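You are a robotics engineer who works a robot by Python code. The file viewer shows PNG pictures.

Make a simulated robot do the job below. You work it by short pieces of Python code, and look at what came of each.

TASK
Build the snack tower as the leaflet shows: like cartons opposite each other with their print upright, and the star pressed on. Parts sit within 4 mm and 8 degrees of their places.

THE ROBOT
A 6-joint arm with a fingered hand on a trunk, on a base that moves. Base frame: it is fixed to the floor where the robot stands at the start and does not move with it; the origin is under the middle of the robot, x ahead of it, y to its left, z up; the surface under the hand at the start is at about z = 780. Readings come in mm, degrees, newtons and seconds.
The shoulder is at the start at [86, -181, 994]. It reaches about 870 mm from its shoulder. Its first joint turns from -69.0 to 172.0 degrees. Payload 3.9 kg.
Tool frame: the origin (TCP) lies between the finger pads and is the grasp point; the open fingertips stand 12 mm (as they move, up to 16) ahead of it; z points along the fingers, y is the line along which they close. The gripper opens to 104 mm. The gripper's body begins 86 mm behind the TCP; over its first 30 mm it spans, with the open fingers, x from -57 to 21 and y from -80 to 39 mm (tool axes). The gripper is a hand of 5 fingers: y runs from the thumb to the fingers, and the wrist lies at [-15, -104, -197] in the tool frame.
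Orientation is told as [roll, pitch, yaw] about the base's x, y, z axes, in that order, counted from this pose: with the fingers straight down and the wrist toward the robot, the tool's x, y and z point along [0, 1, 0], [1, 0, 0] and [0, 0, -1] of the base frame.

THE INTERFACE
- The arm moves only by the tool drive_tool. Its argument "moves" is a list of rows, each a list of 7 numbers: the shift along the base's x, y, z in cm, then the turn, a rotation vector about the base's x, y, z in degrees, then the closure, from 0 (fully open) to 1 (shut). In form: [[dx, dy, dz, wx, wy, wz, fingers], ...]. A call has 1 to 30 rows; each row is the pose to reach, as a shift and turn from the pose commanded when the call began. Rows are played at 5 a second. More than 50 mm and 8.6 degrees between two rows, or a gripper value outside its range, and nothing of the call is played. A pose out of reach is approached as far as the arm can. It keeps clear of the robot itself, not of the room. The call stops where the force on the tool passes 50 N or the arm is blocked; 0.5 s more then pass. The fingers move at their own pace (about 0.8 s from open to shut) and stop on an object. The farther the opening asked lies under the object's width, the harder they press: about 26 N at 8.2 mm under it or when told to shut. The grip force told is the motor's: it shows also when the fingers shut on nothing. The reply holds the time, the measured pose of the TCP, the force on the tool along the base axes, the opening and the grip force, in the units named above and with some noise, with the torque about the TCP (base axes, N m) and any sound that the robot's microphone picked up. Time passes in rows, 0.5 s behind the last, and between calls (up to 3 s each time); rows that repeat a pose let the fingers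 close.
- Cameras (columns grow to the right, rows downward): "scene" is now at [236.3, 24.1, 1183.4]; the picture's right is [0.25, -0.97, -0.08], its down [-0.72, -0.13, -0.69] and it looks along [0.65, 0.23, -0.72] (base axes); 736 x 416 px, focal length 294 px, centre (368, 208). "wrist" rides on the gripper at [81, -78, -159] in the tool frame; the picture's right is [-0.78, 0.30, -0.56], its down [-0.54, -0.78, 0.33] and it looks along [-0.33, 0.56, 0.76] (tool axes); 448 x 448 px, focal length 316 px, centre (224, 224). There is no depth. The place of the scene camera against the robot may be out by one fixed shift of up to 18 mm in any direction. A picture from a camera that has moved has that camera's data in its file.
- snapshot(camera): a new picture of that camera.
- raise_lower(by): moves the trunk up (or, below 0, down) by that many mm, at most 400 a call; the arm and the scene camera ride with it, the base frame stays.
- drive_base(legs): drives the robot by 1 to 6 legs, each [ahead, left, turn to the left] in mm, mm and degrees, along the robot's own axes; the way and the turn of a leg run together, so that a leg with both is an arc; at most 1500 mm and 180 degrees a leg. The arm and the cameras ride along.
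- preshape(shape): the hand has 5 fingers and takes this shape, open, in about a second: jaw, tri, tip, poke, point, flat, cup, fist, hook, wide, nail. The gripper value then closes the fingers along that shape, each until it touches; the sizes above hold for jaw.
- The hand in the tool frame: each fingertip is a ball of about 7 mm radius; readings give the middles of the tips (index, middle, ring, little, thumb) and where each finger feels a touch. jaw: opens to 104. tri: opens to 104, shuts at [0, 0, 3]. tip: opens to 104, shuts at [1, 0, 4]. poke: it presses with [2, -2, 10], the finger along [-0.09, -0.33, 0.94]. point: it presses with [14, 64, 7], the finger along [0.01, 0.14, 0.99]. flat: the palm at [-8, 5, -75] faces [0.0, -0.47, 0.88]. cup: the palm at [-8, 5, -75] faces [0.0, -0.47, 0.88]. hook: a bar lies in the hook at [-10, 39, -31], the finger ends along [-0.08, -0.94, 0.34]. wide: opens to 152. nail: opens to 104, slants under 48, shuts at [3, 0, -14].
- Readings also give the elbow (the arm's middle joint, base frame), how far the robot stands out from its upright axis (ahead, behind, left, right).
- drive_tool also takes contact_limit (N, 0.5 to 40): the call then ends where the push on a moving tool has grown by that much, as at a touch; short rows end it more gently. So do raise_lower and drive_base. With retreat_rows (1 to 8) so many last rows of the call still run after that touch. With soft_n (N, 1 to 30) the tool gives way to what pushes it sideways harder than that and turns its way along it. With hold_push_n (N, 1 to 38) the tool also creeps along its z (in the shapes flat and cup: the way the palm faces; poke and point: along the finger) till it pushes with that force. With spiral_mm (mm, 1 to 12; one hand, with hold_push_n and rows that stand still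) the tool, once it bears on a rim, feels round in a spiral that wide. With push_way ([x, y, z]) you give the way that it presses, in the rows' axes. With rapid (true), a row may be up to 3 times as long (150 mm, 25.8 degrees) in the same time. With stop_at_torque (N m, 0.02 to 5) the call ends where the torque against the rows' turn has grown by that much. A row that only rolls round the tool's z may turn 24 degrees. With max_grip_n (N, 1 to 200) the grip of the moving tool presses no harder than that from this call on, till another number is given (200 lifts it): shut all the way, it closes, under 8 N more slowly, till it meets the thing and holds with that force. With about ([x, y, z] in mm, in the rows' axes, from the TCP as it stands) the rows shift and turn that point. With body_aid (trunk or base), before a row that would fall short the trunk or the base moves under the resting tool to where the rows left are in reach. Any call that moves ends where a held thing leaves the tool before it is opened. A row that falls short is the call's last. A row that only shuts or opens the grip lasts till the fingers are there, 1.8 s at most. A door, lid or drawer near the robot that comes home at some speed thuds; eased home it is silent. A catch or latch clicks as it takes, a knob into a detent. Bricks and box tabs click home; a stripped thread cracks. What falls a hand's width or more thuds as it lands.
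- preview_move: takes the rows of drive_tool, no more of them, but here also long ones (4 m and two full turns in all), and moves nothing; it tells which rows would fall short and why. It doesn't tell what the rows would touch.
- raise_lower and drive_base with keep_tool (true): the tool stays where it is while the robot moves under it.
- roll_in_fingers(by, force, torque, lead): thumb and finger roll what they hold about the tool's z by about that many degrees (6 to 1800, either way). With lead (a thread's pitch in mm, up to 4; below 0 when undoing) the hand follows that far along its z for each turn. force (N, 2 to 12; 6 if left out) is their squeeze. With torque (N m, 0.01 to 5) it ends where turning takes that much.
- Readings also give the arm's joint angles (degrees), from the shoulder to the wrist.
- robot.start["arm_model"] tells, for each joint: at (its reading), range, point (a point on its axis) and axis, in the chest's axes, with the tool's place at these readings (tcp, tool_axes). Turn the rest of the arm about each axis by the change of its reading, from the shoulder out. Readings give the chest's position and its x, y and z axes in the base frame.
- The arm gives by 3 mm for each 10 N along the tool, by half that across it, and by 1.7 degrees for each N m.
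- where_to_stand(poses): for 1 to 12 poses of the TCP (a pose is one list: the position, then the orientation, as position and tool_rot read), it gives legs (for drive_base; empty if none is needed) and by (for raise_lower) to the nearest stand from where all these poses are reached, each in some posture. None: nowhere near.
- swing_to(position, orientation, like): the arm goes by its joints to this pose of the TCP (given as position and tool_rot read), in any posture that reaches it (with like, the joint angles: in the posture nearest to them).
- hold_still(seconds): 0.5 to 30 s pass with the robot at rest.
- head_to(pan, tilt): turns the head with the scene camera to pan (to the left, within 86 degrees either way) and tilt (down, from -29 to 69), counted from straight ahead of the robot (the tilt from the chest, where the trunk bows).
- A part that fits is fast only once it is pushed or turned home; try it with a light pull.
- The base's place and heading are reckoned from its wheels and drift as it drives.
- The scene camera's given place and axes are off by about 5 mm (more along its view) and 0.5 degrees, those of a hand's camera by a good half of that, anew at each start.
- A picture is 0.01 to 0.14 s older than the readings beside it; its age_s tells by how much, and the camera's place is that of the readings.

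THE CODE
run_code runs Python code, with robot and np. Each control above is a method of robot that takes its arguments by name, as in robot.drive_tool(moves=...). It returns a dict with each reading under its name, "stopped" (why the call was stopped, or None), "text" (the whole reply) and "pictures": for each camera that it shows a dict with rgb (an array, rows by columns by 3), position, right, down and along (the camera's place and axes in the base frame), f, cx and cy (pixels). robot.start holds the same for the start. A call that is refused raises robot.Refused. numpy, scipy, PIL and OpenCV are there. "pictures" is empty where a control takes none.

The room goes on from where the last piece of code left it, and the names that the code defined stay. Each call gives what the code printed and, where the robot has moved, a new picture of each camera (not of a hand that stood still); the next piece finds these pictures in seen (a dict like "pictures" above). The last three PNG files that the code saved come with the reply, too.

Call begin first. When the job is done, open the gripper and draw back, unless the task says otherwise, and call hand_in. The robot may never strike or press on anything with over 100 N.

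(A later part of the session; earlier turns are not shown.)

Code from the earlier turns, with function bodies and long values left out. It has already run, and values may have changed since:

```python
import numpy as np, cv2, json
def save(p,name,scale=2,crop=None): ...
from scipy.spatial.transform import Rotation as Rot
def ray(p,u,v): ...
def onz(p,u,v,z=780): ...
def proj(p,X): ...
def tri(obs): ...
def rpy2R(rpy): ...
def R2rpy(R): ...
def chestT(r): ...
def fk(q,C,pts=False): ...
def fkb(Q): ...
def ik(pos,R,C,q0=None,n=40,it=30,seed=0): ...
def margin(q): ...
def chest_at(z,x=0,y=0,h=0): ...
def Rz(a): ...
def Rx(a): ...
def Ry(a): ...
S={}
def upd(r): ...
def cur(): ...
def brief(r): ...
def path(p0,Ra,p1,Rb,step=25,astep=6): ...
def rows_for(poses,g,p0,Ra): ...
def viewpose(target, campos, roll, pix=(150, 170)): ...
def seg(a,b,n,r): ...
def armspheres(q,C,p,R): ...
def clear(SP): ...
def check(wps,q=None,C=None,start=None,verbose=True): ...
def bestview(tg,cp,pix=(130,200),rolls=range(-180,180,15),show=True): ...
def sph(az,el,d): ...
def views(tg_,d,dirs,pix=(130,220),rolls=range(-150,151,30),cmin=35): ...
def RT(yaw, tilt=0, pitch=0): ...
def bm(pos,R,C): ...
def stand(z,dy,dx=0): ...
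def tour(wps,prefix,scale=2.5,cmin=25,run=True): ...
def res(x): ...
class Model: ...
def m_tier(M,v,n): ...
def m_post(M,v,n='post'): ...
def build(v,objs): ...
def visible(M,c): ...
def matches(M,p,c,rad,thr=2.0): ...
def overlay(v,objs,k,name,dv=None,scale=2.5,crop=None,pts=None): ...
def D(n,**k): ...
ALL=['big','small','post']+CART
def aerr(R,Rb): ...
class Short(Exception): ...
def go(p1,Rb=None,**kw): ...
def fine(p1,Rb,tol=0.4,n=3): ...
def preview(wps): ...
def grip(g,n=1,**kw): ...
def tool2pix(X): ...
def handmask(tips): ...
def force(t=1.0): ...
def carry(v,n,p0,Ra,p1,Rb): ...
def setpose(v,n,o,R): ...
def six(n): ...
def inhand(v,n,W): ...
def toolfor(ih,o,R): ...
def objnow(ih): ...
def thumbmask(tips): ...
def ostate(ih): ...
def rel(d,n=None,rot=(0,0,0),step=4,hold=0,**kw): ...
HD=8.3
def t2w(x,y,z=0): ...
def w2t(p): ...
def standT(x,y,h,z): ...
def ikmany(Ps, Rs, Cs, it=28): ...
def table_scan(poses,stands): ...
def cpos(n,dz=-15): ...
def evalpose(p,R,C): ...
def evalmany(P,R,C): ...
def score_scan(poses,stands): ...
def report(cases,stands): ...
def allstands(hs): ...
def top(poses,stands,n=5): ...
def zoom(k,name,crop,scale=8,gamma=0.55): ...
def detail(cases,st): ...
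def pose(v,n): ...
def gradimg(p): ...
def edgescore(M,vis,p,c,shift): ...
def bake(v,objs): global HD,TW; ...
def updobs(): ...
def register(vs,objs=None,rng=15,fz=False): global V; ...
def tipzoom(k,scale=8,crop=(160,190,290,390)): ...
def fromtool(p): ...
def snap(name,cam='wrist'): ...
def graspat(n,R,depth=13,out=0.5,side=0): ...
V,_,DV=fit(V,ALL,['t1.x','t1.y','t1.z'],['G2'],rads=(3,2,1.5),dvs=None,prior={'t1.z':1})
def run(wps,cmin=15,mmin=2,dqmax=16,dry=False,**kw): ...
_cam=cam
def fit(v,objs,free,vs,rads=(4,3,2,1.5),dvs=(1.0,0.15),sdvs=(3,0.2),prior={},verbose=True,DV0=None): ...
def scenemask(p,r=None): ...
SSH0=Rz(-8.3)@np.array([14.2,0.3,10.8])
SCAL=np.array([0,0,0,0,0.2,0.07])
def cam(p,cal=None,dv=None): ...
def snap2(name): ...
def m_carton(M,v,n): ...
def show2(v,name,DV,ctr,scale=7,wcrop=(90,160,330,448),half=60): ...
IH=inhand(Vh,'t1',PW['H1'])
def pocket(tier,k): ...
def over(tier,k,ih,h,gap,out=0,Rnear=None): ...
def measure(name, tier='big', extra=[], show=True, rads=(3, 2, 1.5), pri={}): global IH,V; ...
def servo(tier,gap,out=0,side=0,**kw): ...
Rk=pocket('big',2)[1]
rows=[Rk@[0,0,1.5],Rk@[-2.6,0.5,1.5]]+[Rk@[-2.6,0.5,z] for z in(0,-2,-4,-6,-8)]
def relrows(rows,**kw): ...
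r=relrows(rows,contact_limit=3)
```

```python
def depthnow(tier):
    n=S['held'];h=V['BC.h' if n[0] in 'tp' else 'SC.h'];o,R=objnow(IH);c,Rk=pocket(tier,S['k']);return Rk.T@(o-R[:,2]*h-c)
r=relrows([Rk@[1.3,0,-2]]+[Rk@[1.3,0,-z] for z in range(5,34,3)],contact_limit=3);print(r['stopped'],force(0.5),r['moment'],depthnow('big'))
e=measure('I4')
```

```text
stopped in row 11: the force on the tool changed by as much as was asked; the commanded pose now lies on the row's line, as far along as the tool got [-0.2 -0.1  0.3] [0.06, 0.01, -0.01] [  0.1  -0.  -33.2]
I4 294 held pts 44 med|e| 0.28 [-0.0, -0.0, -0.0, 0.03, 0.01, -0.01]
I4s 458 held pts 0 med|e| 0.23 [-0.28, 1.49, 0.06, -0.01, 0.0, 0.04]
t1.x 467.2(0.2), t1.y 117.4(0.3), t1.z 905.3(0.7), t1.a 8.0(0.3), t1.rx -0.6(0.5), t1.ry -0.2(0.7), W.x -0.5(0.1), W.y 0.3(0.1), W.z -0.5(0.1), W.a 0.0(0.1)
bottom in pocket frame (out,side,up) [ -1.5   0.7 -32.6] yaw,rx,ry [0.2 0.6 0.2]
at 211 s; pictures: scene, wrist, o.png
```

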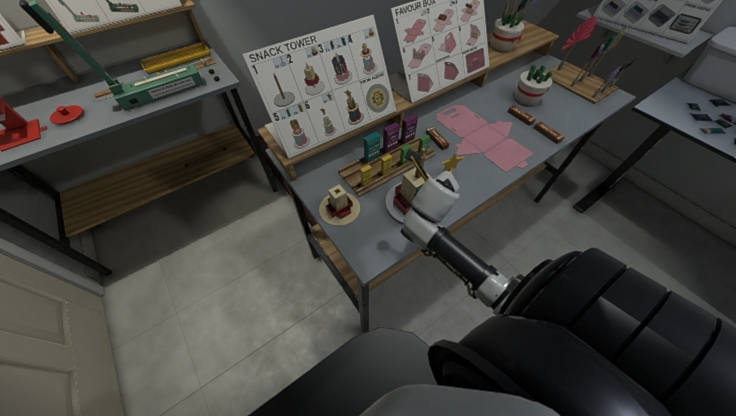

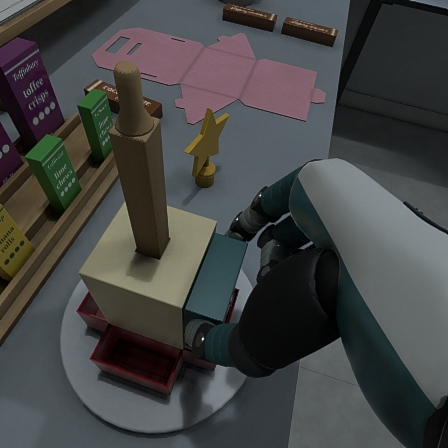

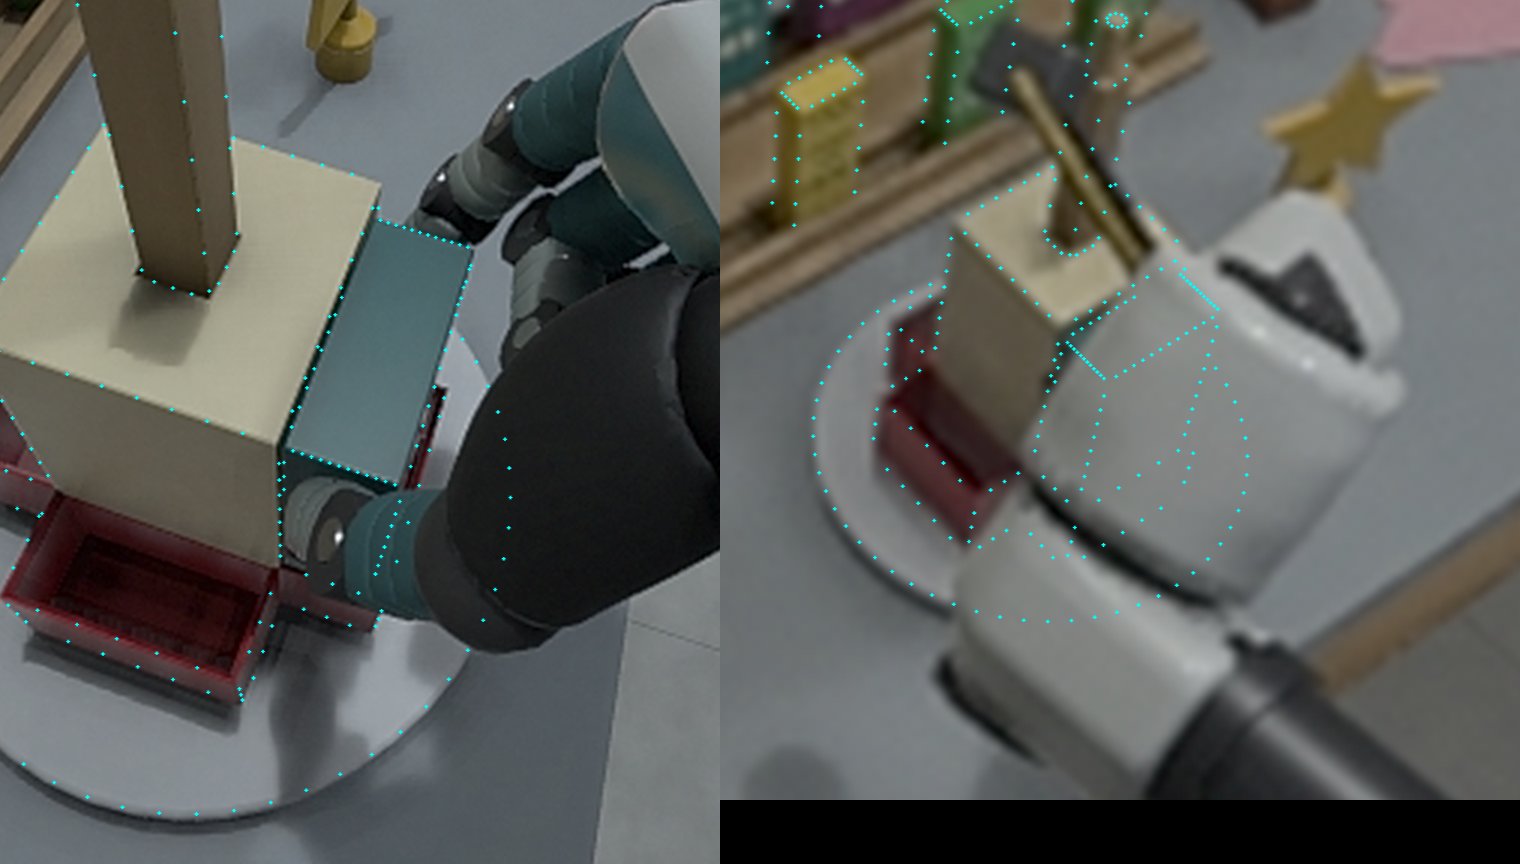

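```python
r=rel([0,0,-2],step=1,contact_limit=3);print(r['stopped'],force(0.5),depthnow('big'))
def release(g,back=45,up=25):
    n=S['held'];grip(g,3);S['held']=None
    p,R=cur();go(p-R[:,2]*back+[0,0,up],R,step=8,contact_limit=4)
release(0.38)
W=snap('I5');DV=register(['I5'],rng=0,fz=True)
V,_,DV=fit(V,ALL,six('t1'),['I5'],rads=(3,2,1.5),dvs=(0.3,0.05),prior={'t1.rx':1,'t1.ry':1})
def report_carton(n,tier,k):
    o,R=pose(V,n);h=V['BC.h' if n[0] in 'tp' else 'SC.h'];c,Rk=pocket(tier,k);Rr=Rk.T@R
    if Rr[0,0]<0: Rr=Rr@Rz(180)
    print(n,'top (out,side,up from rim)',np.round(Rk.T@(o-c),1),'yaw,rx,ry',np.round(Rot.from_matrix(Rr).as_euler('ZXY',degrees=True),1))
report_carton('t1','big',2)
overlay(V,ALL,'I5','w.png',DV['I5'])
```

```text
None [-0.6 -0.7  2.1] [ -1.    0.9 -33.3]
grip None gap 68.0 gf 0.0 F [-0.6, 0.6, 0.1] tips [[0.2, 39.7, 4.3], [-8.7, -4.0, -46.8], [-25.2, -7.5, -55.2], [-36.2, -8.1, -62.0], [-0.8, -39.8, 3.0]] []
go: None p [443.6 114.  958.8] err [-0.5 -0.9 -0.8] rot [ 30.   -1.1 -82.3] aerr [0. 0. 0.] F [-0.2, -0.4, -0.5] gap 68.0 0.0 q [-20.  40.   0. 116.  -9. -79. 122.]
coarse (-1, 0, 0)
I5 295 held pts 0 med|e| 0.26 [-0.01, 0.08, 0.12, 0.06, 0.01, 0.01]
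W.x 0.1(0.7), W.y -0.8(0.7), W.a 0.1(0.1), W.z 0.7(0.7)
I5 298 held pts 0 med|e| 0.24 [0.07, -0.02, 0.02, 0.04, 0.01, -0.0]
t1.x 467.4(0.4), t1.y 114.6(0.6), t1.z 903.4(1.9), t1.a 7.5(0.8), t1.rx -0.7(0.9), t1.ry -0.3(0.5)
t1 top (out,side,up from rim) [-0.9  1.6 69.3] yaw,rx,ry [-0.4  0.7  0.3]
at 217 s; pictures: scene, wrist, w.png
```

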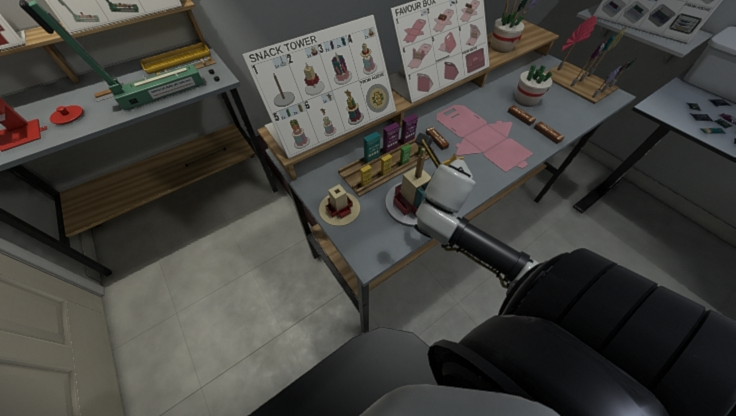

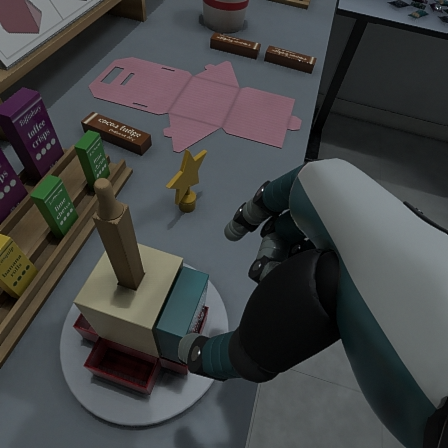

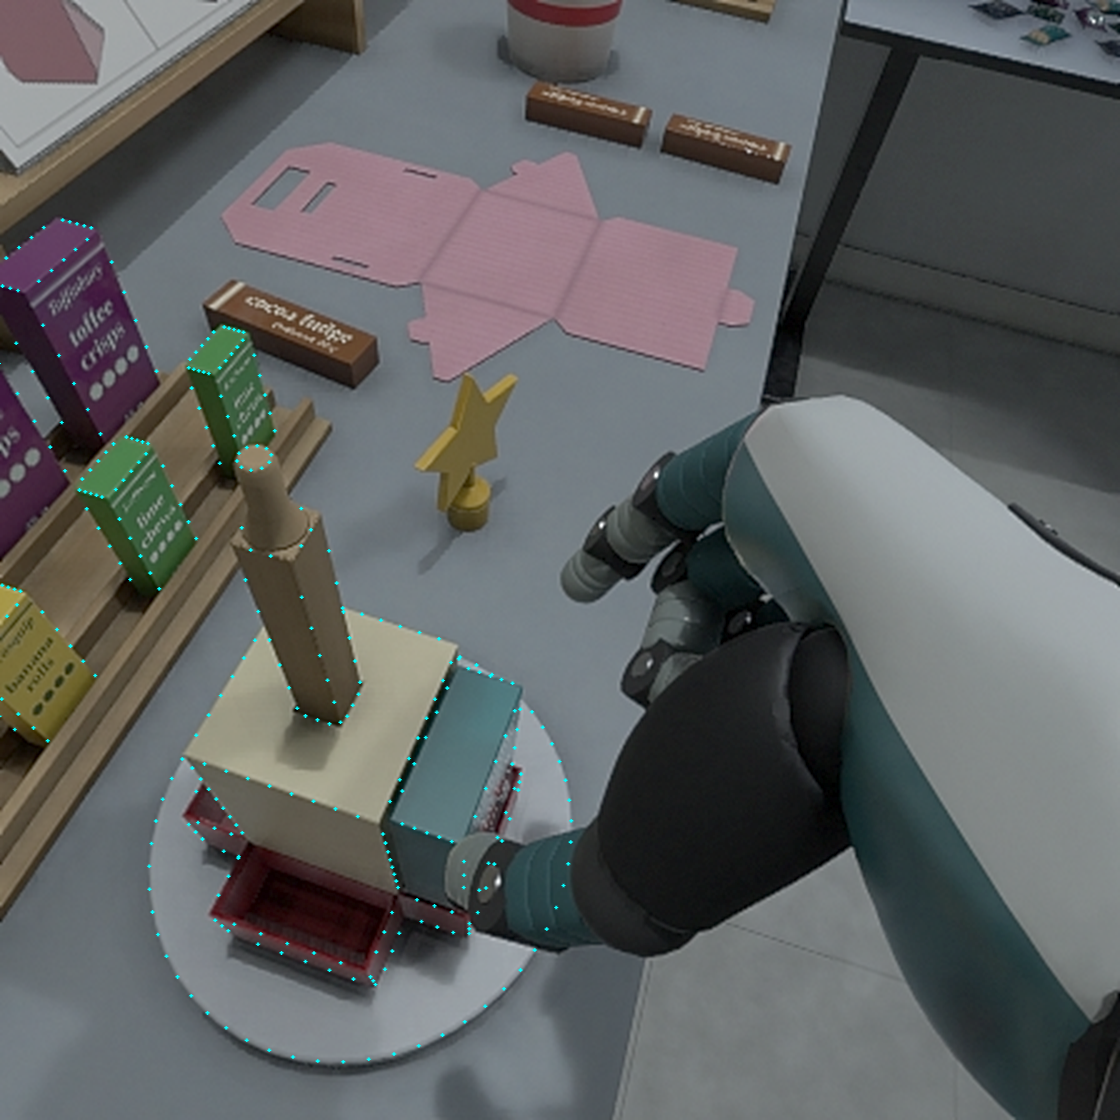

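```python
V=setpose(V,'t1',pose(V,'t1')[0]*[1,1,0]+[0,0,905],pose(V,'t1')[1])
RB=RT(-90,20)
grip(0.4,1)
run([(t2w(-70,70,1000),RT(-90,30)),(t2w(-10,120,1030),RT(-90,30)),(t2w(150,90,1040),RT(-90,25))])
r=upd(robot.raise_lower(by=-135,keep_tool=True));print(brief(r),r['chest position'],r['stands out'])
wps=[(cpos('t2',110),RB),(cpos('t2',35),RB),(cpos('t2',-12),RB)]
run(wps,dry=True)
run(wps[:1]);W=snap('J0');run(wps[1:2],step=12);W=snap('J1')
DV=register(['J0','J1'],rng=4)
overlay(V,ALL,'J1','w.png',DV['J1'])
```

```text
grip None gap 47.8 gf 0.2 F [-0.4, -0.6, 0.2] tips [[1.4, 30.0, 3.7], [-8.2, -3.5, -48.6], [-24.3, -7.3, -56.5], [-36.4, -7.8, -63.6], [0.8, -28.8, 3.2]] []
   [ 427.  181. 1000.] [ 30.   0. -82.] q [-14.  26.   0. 126. -17. -91. 108.] marg 18 dq 4 arm post 131 hand post 42
   [ 480.  239. 1030.] [ 30.   0. -82.] q [  4.   7.   0. 119. -31. -94.  91.] marg 19 dq 6 arm post 177 hand post 29
   [ 642.  232. 1040.] [ 25.   0. -82.] q [ 33.   8.   0.  80. -30. -88.  90.] marg 21 dq 7 arm post 165 hand post 33
at [ 641.9  231.7 1037.3] [ 24.8   0.1 -81.5] [ 32.   8.   0.  82. -30. -88.  89.] gap 63.7
{'stopped': None, 'position': [641.4, 231.5, 1039.3], 'tool_rot': [24.9, 0.0, -81.5], 'contact_force': [-0.2, -0.1, 1.2], 'moment': [0.02, 0.03, 0.0], 'finger_gap': 63.7, 'grip_force': 0.1, 'joint angles': [47.2, 8.8, 0.0, 90.8, -29.7, -105.6, 77.5]} [-2.3, 531.5, 1209.4] [594.0, 320.0, 284.0, 446.0]
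   [ 728.  149. 1006.] [ 20.   0. -82.] q [ 62.  16.   0.  53. -24. -86.  81.] marg 13 dq 10 arm post 123 hand post 93
   [728. 149. 931.] [ 20.   0. -82.] q [ 56.  16.   0.  50. -24. -78.  86.] marg 31 dq 3 arm post 102 hand leaflet 84
   [728. 149. 884.] [ 20.   0. -82.] q [ 54.  15.   0.  44. -25. -72.  89.] marg 38 dq 3 arm post 93 hand leaflet 59
   [ 728.  149. 1006.] [ 20.   0. -82.] q [ 62.  16.   0.  53. -24. -86.  81.] marg 13 dq 10 arm post 123 hand post 93
at [ 728.1  151.2 1004.5] [ 19.8   0.1 -81.8] [ 61.  16.   0.  55. -24. -88.  80.] gap 63.7
   [728. 149. 931.] [ 20.   0. -82.] q [ 55.  16.   0.  50. -24. -79.  86.] marg 31 dq 3 arm post 102 hand leaflet 84
at [728.9 149.3 930.9] [ 19.8   0.1 -81.9] [ 55.  16.   0.  51. -24. -80.  85.] gap 63.7
coarse (np.float64(1727.719260157971), np.float64(2.0), np.float64(2.0))
J0 130 held pts 0 med|e| 0.32 [-0.1, 0.1, 0.04, -0.01, -0.01, 0.01]
J1 104 held pts 0 med|e| 0.32 [0.23, -0.34, -0.44, 0.02, 0.0, -0.01]
W.x 1.0(0.6), W.y 1.5(0.7), W.a -0.1(0.1)
at 232 s; pictures: scene, wrist, w.png
```

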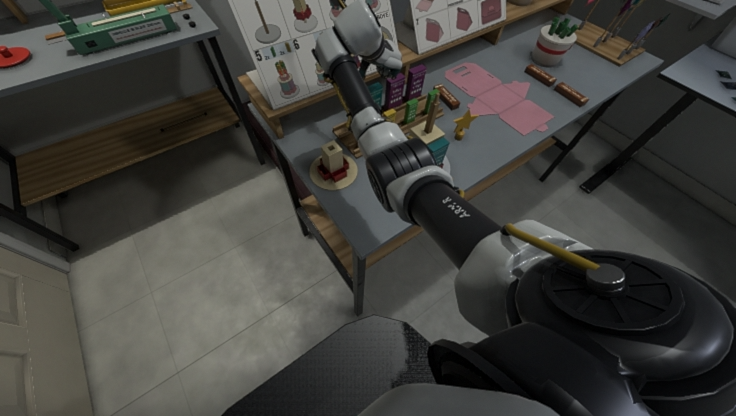

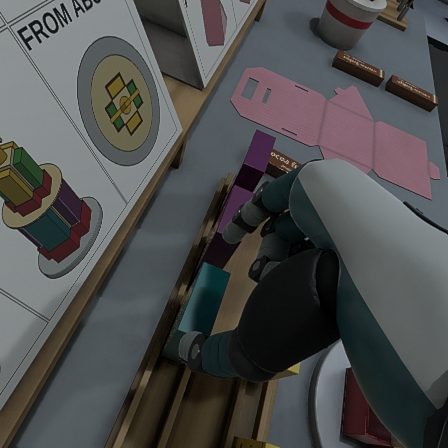

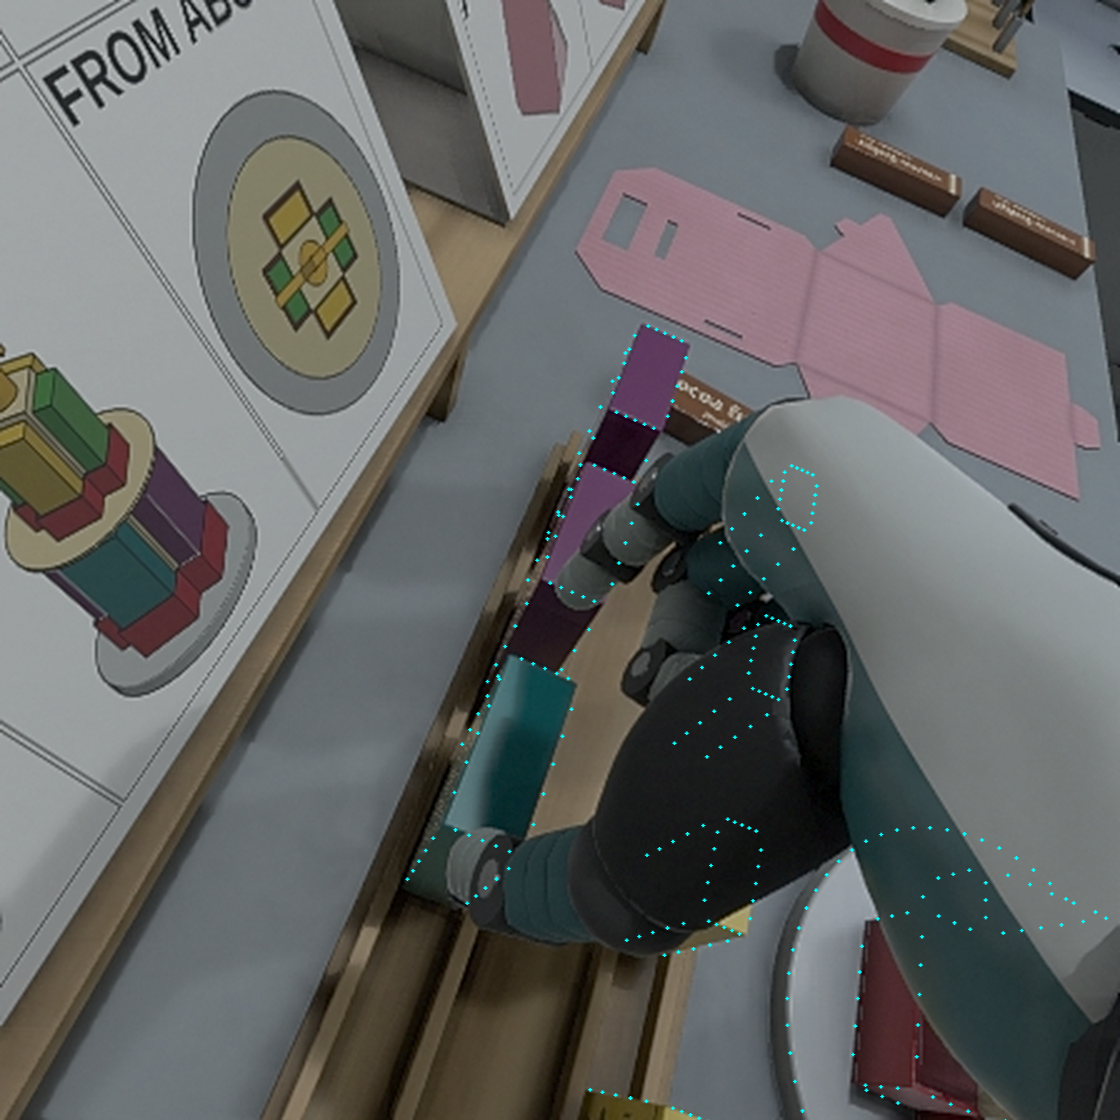

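```python
def pick(n,R,tag,depth=13,out=0.5,lift=130,fN=10):
    global V,IH
    pg=graspat(n,R,depth,out)
    r=go(pg+[0,0,20],R,step=8,contact_limit=3,quiet=True)
    if r['stopped']: raise Short()
    r=go(pg,R,step=5,contact_limit=3,quiet=True)
    if r['stopped']: raise Short()
    W=snap(tag+'a');S['held']=n
    v,_,DV=fit(V,[n],[n+'.x',n+'.y',n+'.z'],[tag+'a'],rads=(3,2,1.5),dvs=None,prior={n+'.z':1})
    Vs=V;V=v;d=graspat(n,R,depth,out)-W['tp'];V=Vs;print('wanted shift',d)
    overlay(v,ALL,tag+'a','w0.png',scale=3,crop=(100,120,350,448))
    if np.abs(d).max()>4: S['held']=None;raise Short('large shift')
    if np.abs(d).max()>1.2: rel(d,n=1,hold=1)
    r=grip(1.0,4,max_grip_n=fN)
    W=snap(tag+'b');W['mask']=thumbmask(W['tips'])
    v,_,DV=fit(v,[n],six(n),[tag+'b'],rads=(3,2,1.5),dvs=None,prior={n+'.ry':0.7,n+'.rx':0.5,n+'.z':1})
    IH=inhand(v,n,W)
    p,Rr=cur();r=go(p+[0,0,25],Rr,step=5,contact_limit=5,quiet=True);print(force(0.5))
    if r['stopped']: raise Short()
    r=go(p+[0,0,lift],Rr,step=15,quiet=True);print(force(0.5))
    W=snap(tag+'c');W['mask']=thumbmask(W['tips'])
    v=setpose(V,n,W['tp']+W['tR']@IH[0],W['tR']@IH[1])
    v,_,DV=fit(v,[n],six(n),[tag+'c'],rads=(3,2,1.5),dvs=None,prior={n+'.ry':1.5,n+'.rx':0.5,n+'.z':1})
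    IH=inhand(v,n,W);V=v;print('in hand',IH[0],ostate(IH))
    overlay(v,ALL,tag+'c','w1.png',scale=3,crop=(100,120,350,448))
pick('t2',RT(-90,20),'J2')
```

```text
J2a 72 held pts 72 med|e| 0.23 [0.0, -0.0, -0.0, 0.0, -0.0, 0.0]
t2.x 729.7(0.1), t2.y 149.6(0.3), t2.z 894.9(0.7)
wanted shift [ 1.8  0.6 -2.7]
grip None gap 46.0 gf 9.7 F [-0.5, 0.4, 0.1] tips [[-0.2, 29.6, 4.9], [-9.5, -4.4, -55.2], [-25.5, -7.5, -62.6], [-35.5, -6.9, -68.2], [0.2, -31.9, 3.6]] ['touch: [[1.3, 26.3, 3.9], -, -, -, [-0.1, -25.5, 2.8]]']
J2b 92 held pts 92 med|e| 0.21 [0.0, -0.0, -0.0, 0.0, 0.0, -0.0]
t2.x 730.0(0.1), t2.y 149.0(0.2), t2.z 894.8(0.5), t2.a 8.7(0.2), t2.rx 0.4(0.1), t2.ry -0.5(0.1)
[-0.  -0.2 -0.5]
[ 0.1  0.2 -0.4]
J2c 94 held pts 94 med|e| 0.22 [0.0, -0.0, -0.0, 0.0, 0.0, -0.0]
t2.x 729.9(0.1), t2.y 150.2(0.2), t2.z 1023.0(0.5), t2.a 7.9(0.2), t2.rx 0.6(0.1), t2.ry -1.0(0.1)
in hand [ 3.6  0.5 -8.5] ([729.2, 150.4, 1023.0], [7.9, 0.6, -1.0])
at 243 s; pictures: scene, wrist, w0.png, w1.png
```

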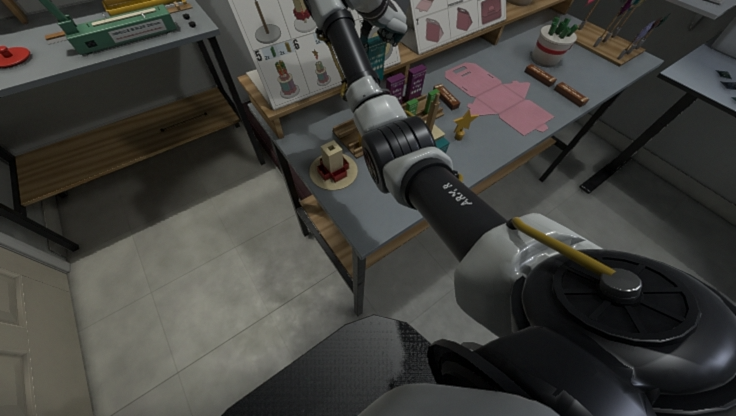

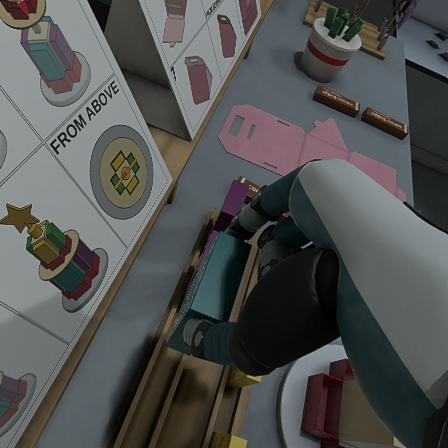

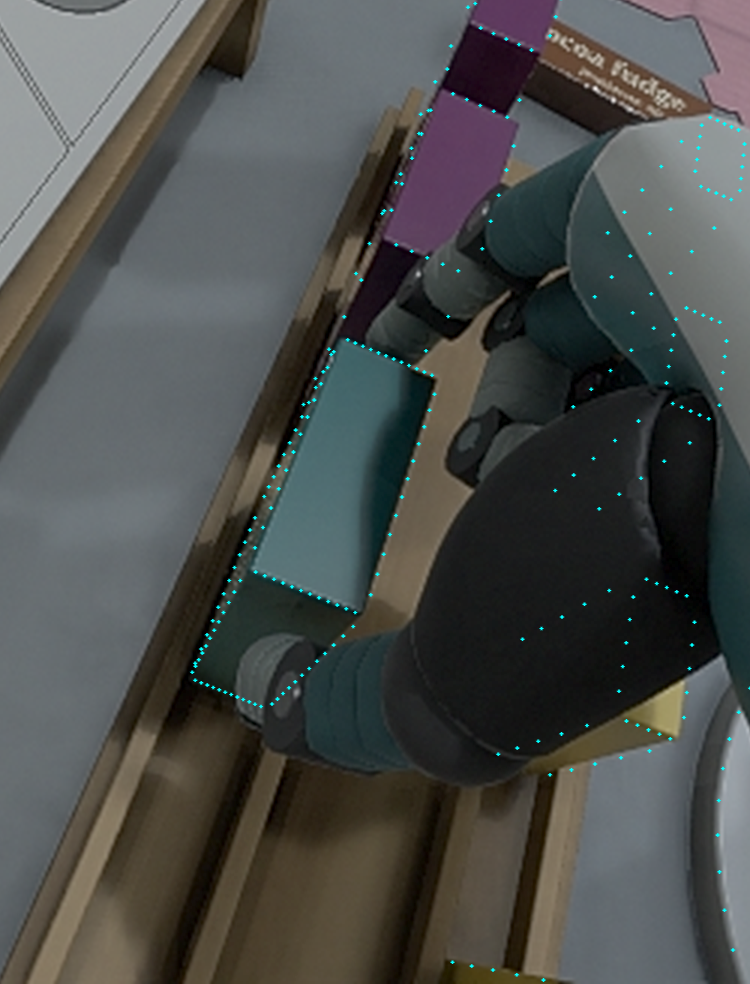

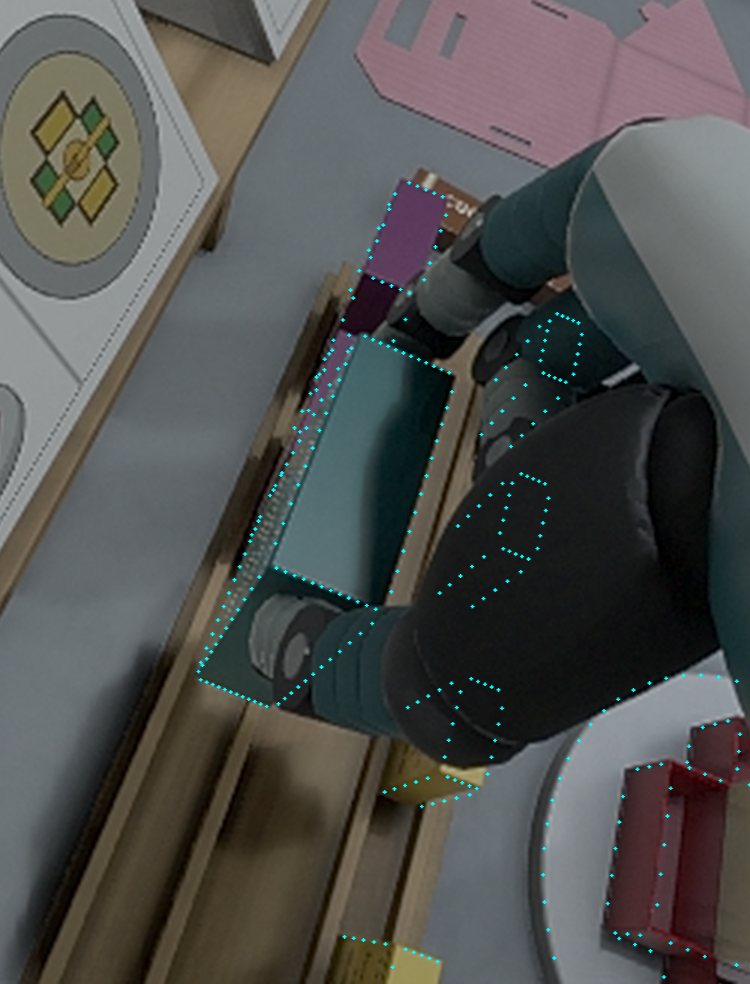

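```python
cases={'back20':[(t2w(41,0,895),RT(90,20)),(t2w(50,0,960),RT(90,20)),(t2w(70,0,1010),RT(90,20))],'p2A30':[(cpos('p2'),RT(90,-30)),(cpos('p2',120),RT(90,-30))]}
for st in [(-465,0,40),(-465,-40,45),(-465,-100,50)]: detail(cases,st)
r=upd(robot.raise_lower(by=135,keep_tool=True));print(brief(r))
run([(t2w(150,60,1080),RT(-80,20)),(t2w(90,80,1150),RT(-40,20)),(t2w(70,80,1160),RT(0,20))])
```

```text
stand (-465, 0, 40) [1000, 1070, 1140, 1210, 1280, 1346]
    back20  -99  -99   22   22   23   24
     p2A30  -99  -99  -99  -99  -99  -99
stand (-465, -40, 45) [1000, 1070, 1140, 1210, 1280, 1346]
    back20  -99  -99  -99   31   31   30
     p2A30  -99  -99  -99  -99  -99  -99
stand (-465, -100, 50) [1000, 1070, 1140, 1210, 1280, 1346]
    back20  -99  -99  -99   32   32   32
     p2A30  -99  -99  -99  -99  -99  -99
{'stopped': None, 'position': [728.4, 148.6, 1011.7], 'tool_rot': [20.1, -0.2, -81.8], 'contact_force': [-0.6, 0.3, -0.2], 'moment': [-0.03, 0.03, 0.0], 'finger_gap': 45.5, 'grip_force': 9.6, 'joint angles': [53.4, 14.3, 0.0, 37.4, -27.0, -68.4, 91.8]}
   [ 648.  204. 1080.] [ 20.   0. -72.] q [ 37.  14.   0.  83. -19. -92.  75.] marg 23 dq 11 arm post 153 hand post 113
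   [ 585.  215. 1150.] [ 20.   0. -32.] q [ 27.  37.   0. 111.  26. -95.  55.] marg 18 dq 8 arm post 182 hand post 117
   [ 566.  212. 1160.] [20.  0.  8.] q [ 27.  55.   0. 103.  69. -83.  21.] marg 23 dq 7 arm post 203 hand post 146
at [ 566.6  211.5 1160.3] [20.  -0.2  8.4] [ 27.  55.   0. 104.  69. -83.  22.] gap 45.8
at 253 s; pictures: scene, wrist
```

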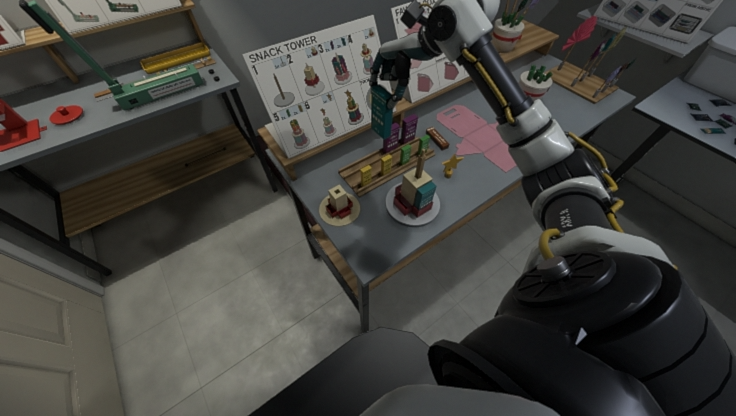

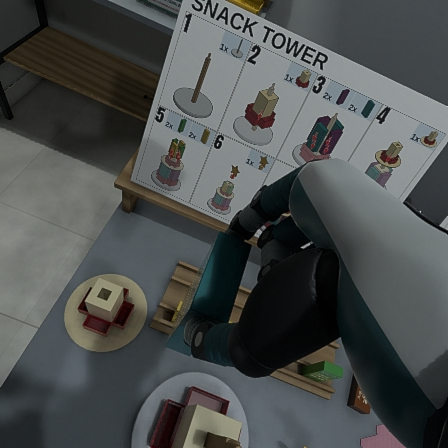

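```python
def basepose():
    x,y,h=S['r']['robot x, y, heading'];return w2t([x,y,0])[:2],h-HD
def legto(x,y):
    b,h=basepose();d=Rz(-h)[:2,:2]@(np.array([x,y])-b);return [float(d[0]),float(d[1]),0.]
def drive(x,y,h=None):
    if x is not None: r=upd(robot.drive_base(legs=[legto(x,y)]));print(r['stopped'],basepose(),r['stands out'],r['position'])
    if h is not None:
        r=upd(robot.drive_base(legs=[[0,0,float(h-basepose()[1])]]));print(r['stopped'],basepose(),r['stands out'],r['position'])
    if r['stopped']: print(r['text']);raise Short()
print(basepose())
drive(-470,480);drive(-470,-60,47)
robot.head_to(pan=-35,tilt=52)
W,sc=snap2('K0');W['mask']=handmask(W['tips'])
V=setpose(V,'t2',W['tp']+W['tR']@IH[0],W['tR']@IH[1])
DV=register(['K0'],rng=18)
show2(V,'K0',DV,t2w(60,0,900),scale=4,half=100,wcrop=(0,100,330,448))
```

```text
(array([-434.6,  478.7]), np.float64(0.01931814429078571))
None (array([-469.2,  484. ]), np.float64(0.11931814429078713)) [555.0, 321.0, 284.0, 530.0] [528.1, 207.6, 1161.3]
None (array([-469.8,  -73.8]), np.float64(-0.18068185570921358)) [557.0, 321.0, 284.0, 528.0] [605.7, -338.7, 1162.8]
None (array([-473.8,  -70.9]), np.float64(47.51931814429079)) [557.0, 307.0, 284.0, 530.0] [664.7, 178.8, 1160.7]
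coarse (np.float64(2618.397538453078), np.float64(-1.5), np.float64(-1.5))
K0 360 held pts 0 med|e| 0.23 [0.03, -0.06, -0.09, 0.01, -0.0, 0.03]
W.x -0.5(1.0), W.y -2.3(0.9), W.a 0.6(0.1)
at 263 s; pictures: scene, wrist, o.png
```

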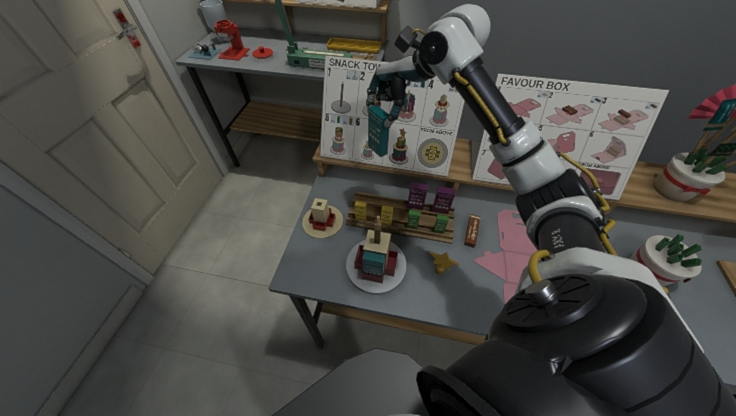

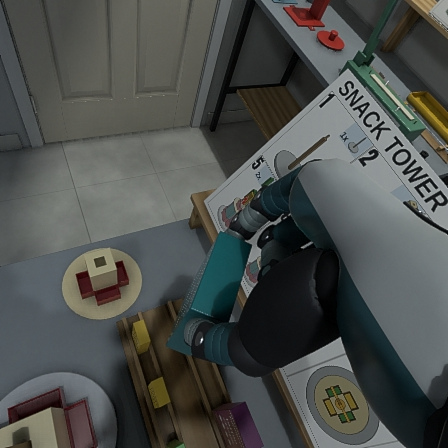

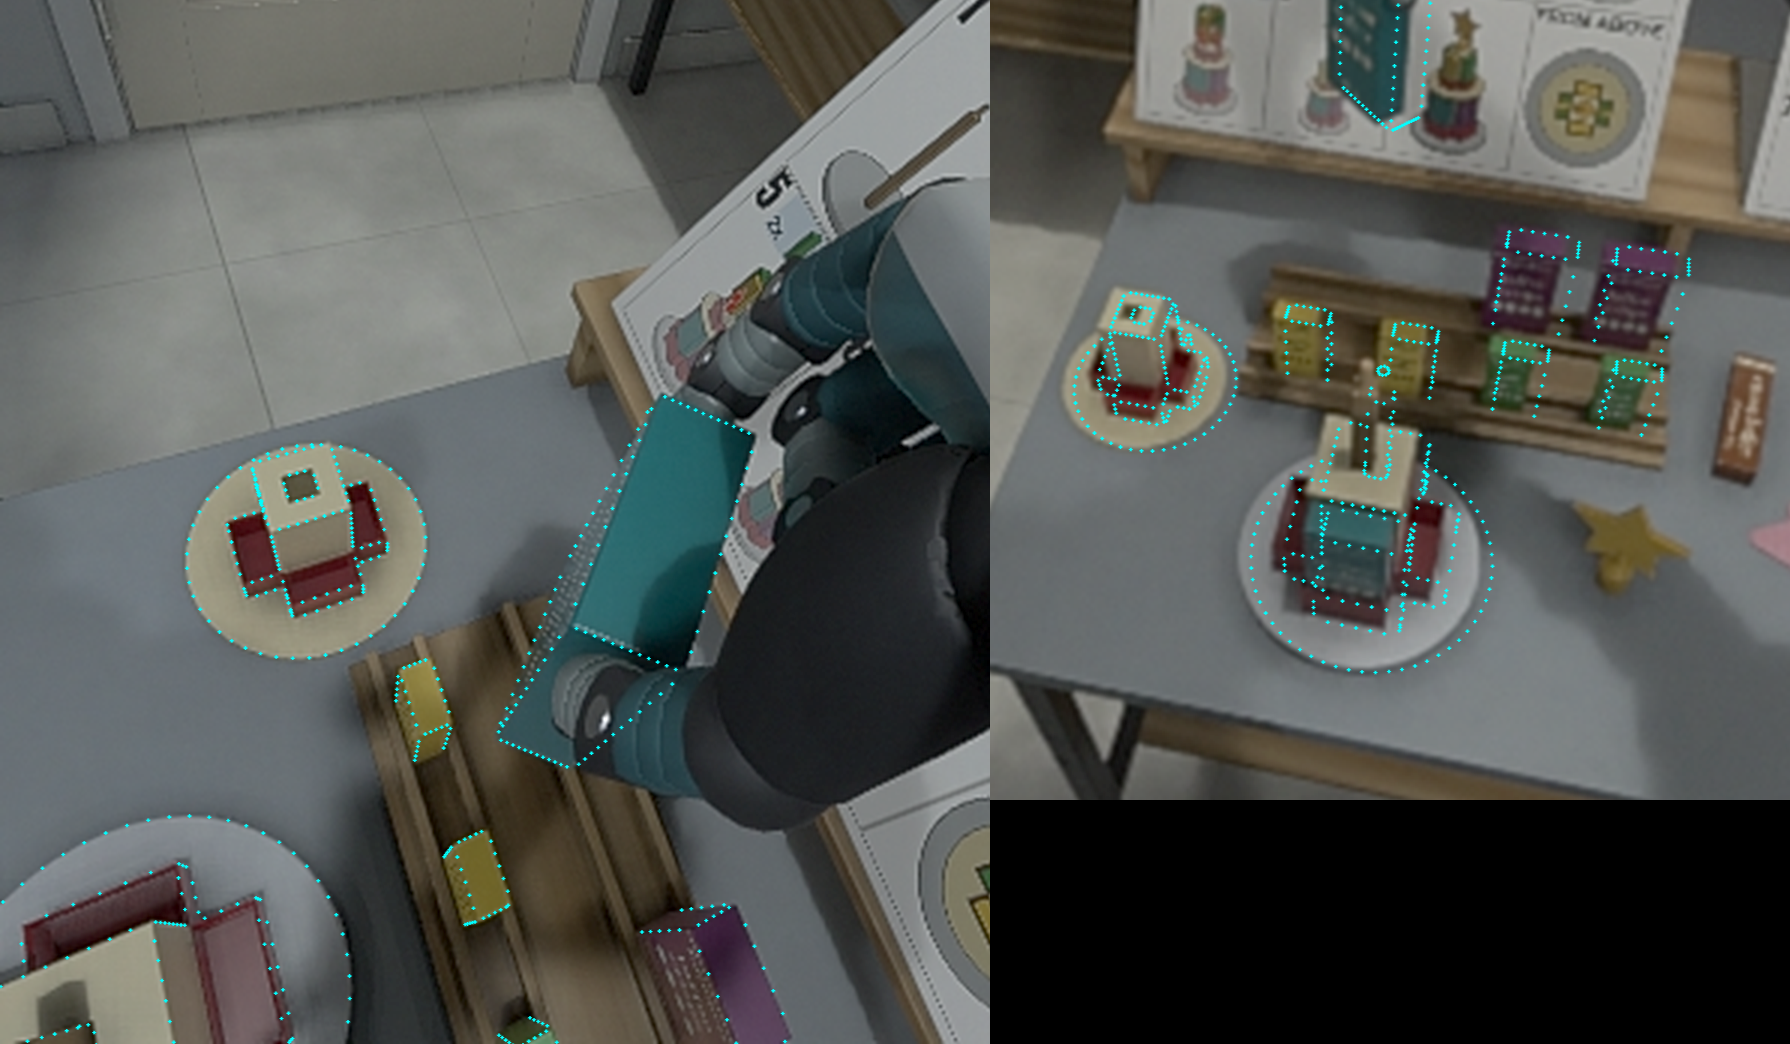

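```python
def cam(p,cal=None,dv=None):
    if p['rgb'].shape[1]!=448:
        q=_cam(p,None,SCAL);q['position']=q['position']+Rz(8.3)@SSH0
        return _cam(q,None,dv)
    return _cam(p,cal,dv)
_,_,DV=fit(V,ALL,['SC.h'],['K0s'],rads=(5,4,3,2),sdvs=(6,0.3))
RB=RT(90,20);S['k']=0
ph,Rh=over('big',0,IH,104.5,25,out=8,Rnear=RB)
wps=[(t2w(110,0,1090),RT(60,20)),(t2w(85,0,1020),RB),(t2w(60,0,980),RB),(ph,Rh)]
run(wps+[over('big',0,IH,104.5,-33,Rnear=RB)],dry=True,cmin=0)
run(wps)
e=measure('K1')
```

```text
K0s 691 held pts 83 med|e| 0.24 [-2.17, 5.84, -2.13, 0.14, -0.03, 0.05]
SC.h 79.9(30.0)
   [ 616.  138. 1090.] [20.  0. 69.] q [  4.  71.   0. 109.  88. -61.   9.] marg 35 dq 6 arm post 205 hand post 99
   [ 591.  134. 1020.] [20. -0. 99.] q [ 17.  50.   0.  94.  88. -89. -27.] marg 26 dq 8 arm post 156 hand post 78
   [567. 130. 980.] [20. -0. 99.] q [ 10.  49.   0.  97.  86. -84. -28.] marg 29 dq 3 arm post 114 hand post 60
   [557. 128. 954.] [19. -1. 99.] q [  7.  47.   0.  97.  84. -81. -30.] marg 33 dq 2 arm post 92 hand big 35
   [549. 127. 896.] [19. -1. 99.] q [  6.  41.   0.  91.  79. -79. -37.] marg 35 dq 2 arm post 66 hand big 8
   [ 616.  138. 1090.] [20.  0. 69.] q [  4.  71.   0. 109.  88. -61.   9.] marg 35 dq 6 arm post 205 hand post 99
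   [ 591.  134. 1020.] [20. -0. 99.] q [ 17.  50.   0.  94.  88. -89. -27.] marg 26 dq 8 arm post 156 hand post 78
   [567. 130. 980.] [20. -0. 99.] q [ 10.  49.   0.  97.  86. -84. -28.] marg 29 dq 3 arm post 114 hand post 60
   [557. 128. 954.] [19. -1. 99.] q [  7.  47.   0.  97.  84. -81. -30.] marg 33 dq 2 arm post 92 hand big 35
at [558.2 125.6 953.9] [19.  -0.8 98.8] [  6.  48.   0.  99.  85. -79. -30.] gap 45.3
K1 319 held pts 91 med|e| 0.25 [-0.0, 0.0, 0.0, 0.03, -0.01, -0.0]
K1s 598 held pts 59 med|e| 0.22 [-0.58, 3.29, -2.08, 0.03, 0.01, 0.14]
t2.x 556.9(0.2), t2.y 124.8(0.2), t2.z 964.5(0.4), t2.a -171.4(0.2), t2.rx 0.1(0.1), t2.ry 0.2(0.1), W.x 1.6(0.2), W.y -1.2(0.2), W.z -0.2(0.2), W.a -0.1(0.1)
bottom in pocket frame (out,side,up) [ 7.5 -2.2 26.1] yaw,rx,ry [ 0.4 -0.1 -0.2]
at 269 s; pictures: scene, wrist, o.png
```

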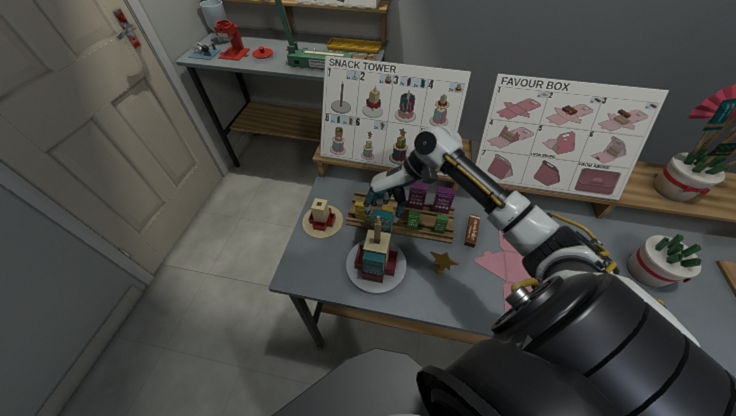

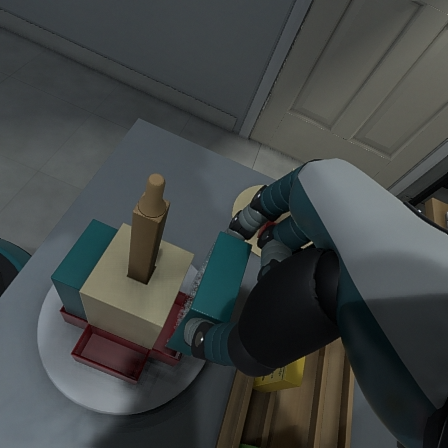

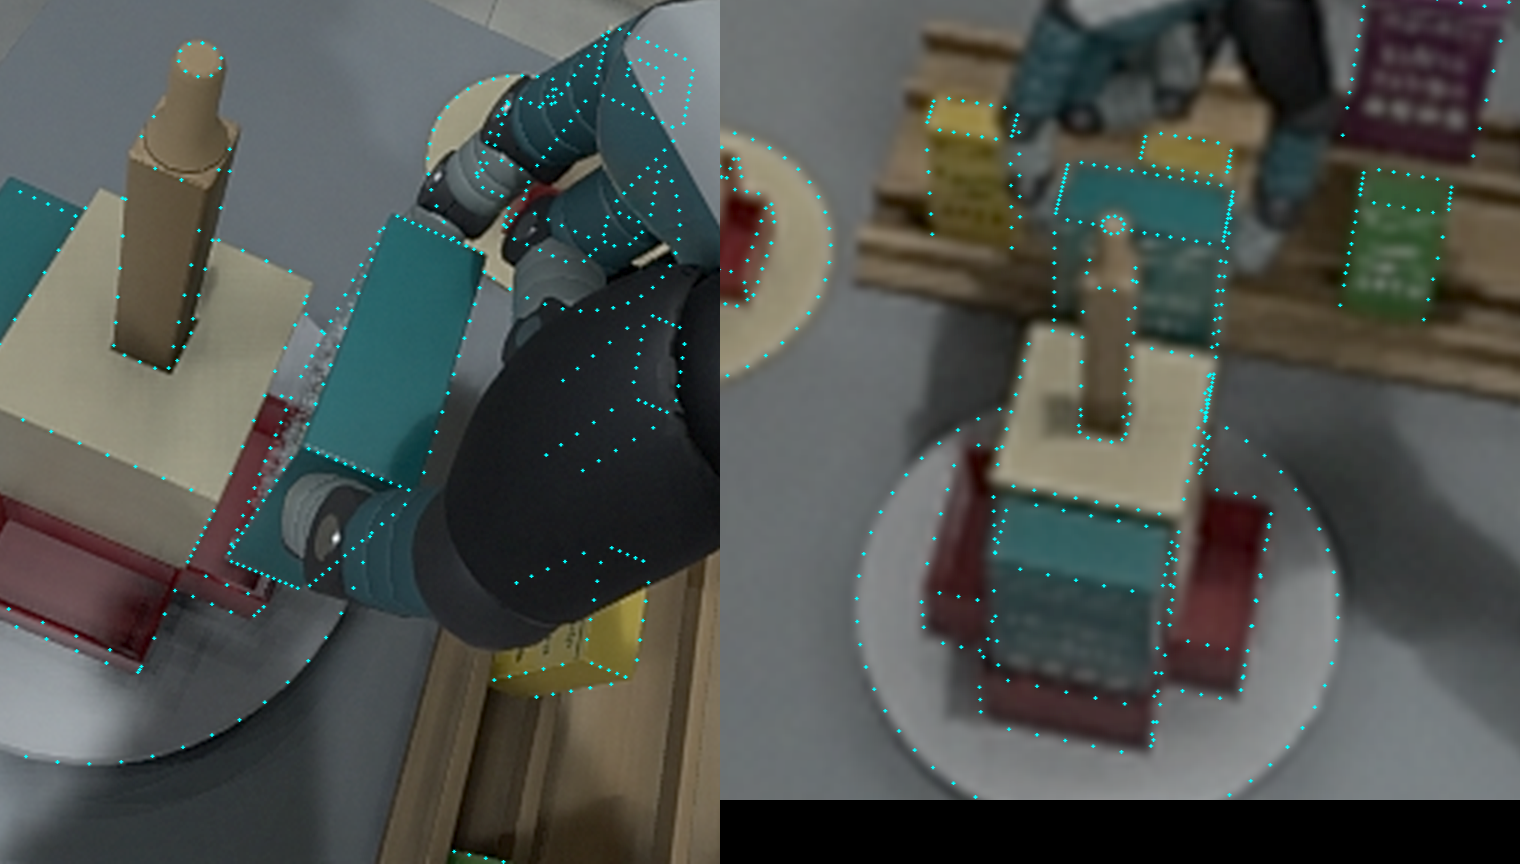

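```python
def enter(tier,e,out=-1.4,depth=8,lim=3,side=0):
    Rk=pocket(tier,S['k'])[1];dx,dy=out-e[0],side-e[1];up=max(0,2-e[2])
    rows=[Rk@[0,0,up]]*(up>0)+[Rk@[dx,dy,up]]+[Rk@[dx,dy,z] for z in np.arange(up-2,-e[2]-depth-1,-2)]
    r=relrows(rows,contact_limit=lim);print('enter',r['stopped'],force(0.5),r['moment'],depthnow(tier));return r
servo('big',5,out=-0.5)
e=measure('K2',show=False)
r=enter('big',e)
e=measure('K3')
```

```text
moved [ -7.8   0.8 -21.1] None F [-0.  -0.2 -0.6]
K2 278 held pts 68 med|e| 0.24 [0.0, 0.0, -0.0, 0.02, -0.03, 0.02]
K2s 558 held pts 30 med|e| 0.23 [-1.99, 3.16, -2.45, -0.01, -0.01, 0.09]
t2.x 548.5(0.2), t2.y 127.9(0.2), t2.z 943.4(0.4), t2.a -171.6(0.3), t2.rx 0.0(0.1), t2.ry -0.3(0.3), W.x -0.9(0.2), W.y 1.3(0.2), W.z -0.3(0.2), W.a 0.1(0.1)
bottom in pocket frame (out,side,up) [-0.5  0.7  5.3] yaw,rx,ry [ 0.1 -0.   0.3]
enter None [-0.   0.2 -0.5] [0.0, -0.02, 0.03] [-1.5 -0.  -7.3]
K3 255 held pts 48 med|e| 0.25 [0.0, 0.0, -0.0, -0.02, -0.05, 0.01]
K3s 541 held pts 29 med|e| 0.24 [-0.96, 2.93, -2.68, -0.0, -0.02, 0.14]
t2.x 548.2(0.2), t2.y 126.4(0.3), t2.z 930.2(0.6), t2.a -171.4(0.3), t2.rx -0.5(0.4), t2.ry -1.0(0.9), W.x 0.1(0.1), W.y -0.8(0.2), W.z 0.8(0.2), W.a -0.1(0.1)
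bottom in pocket frame (out,side,up) [-2.4  1.1 -8.7] yaw,rx,ry [0.3 0.5 1. ]
at 275 s; pictures: scene, wrist, o.png
```

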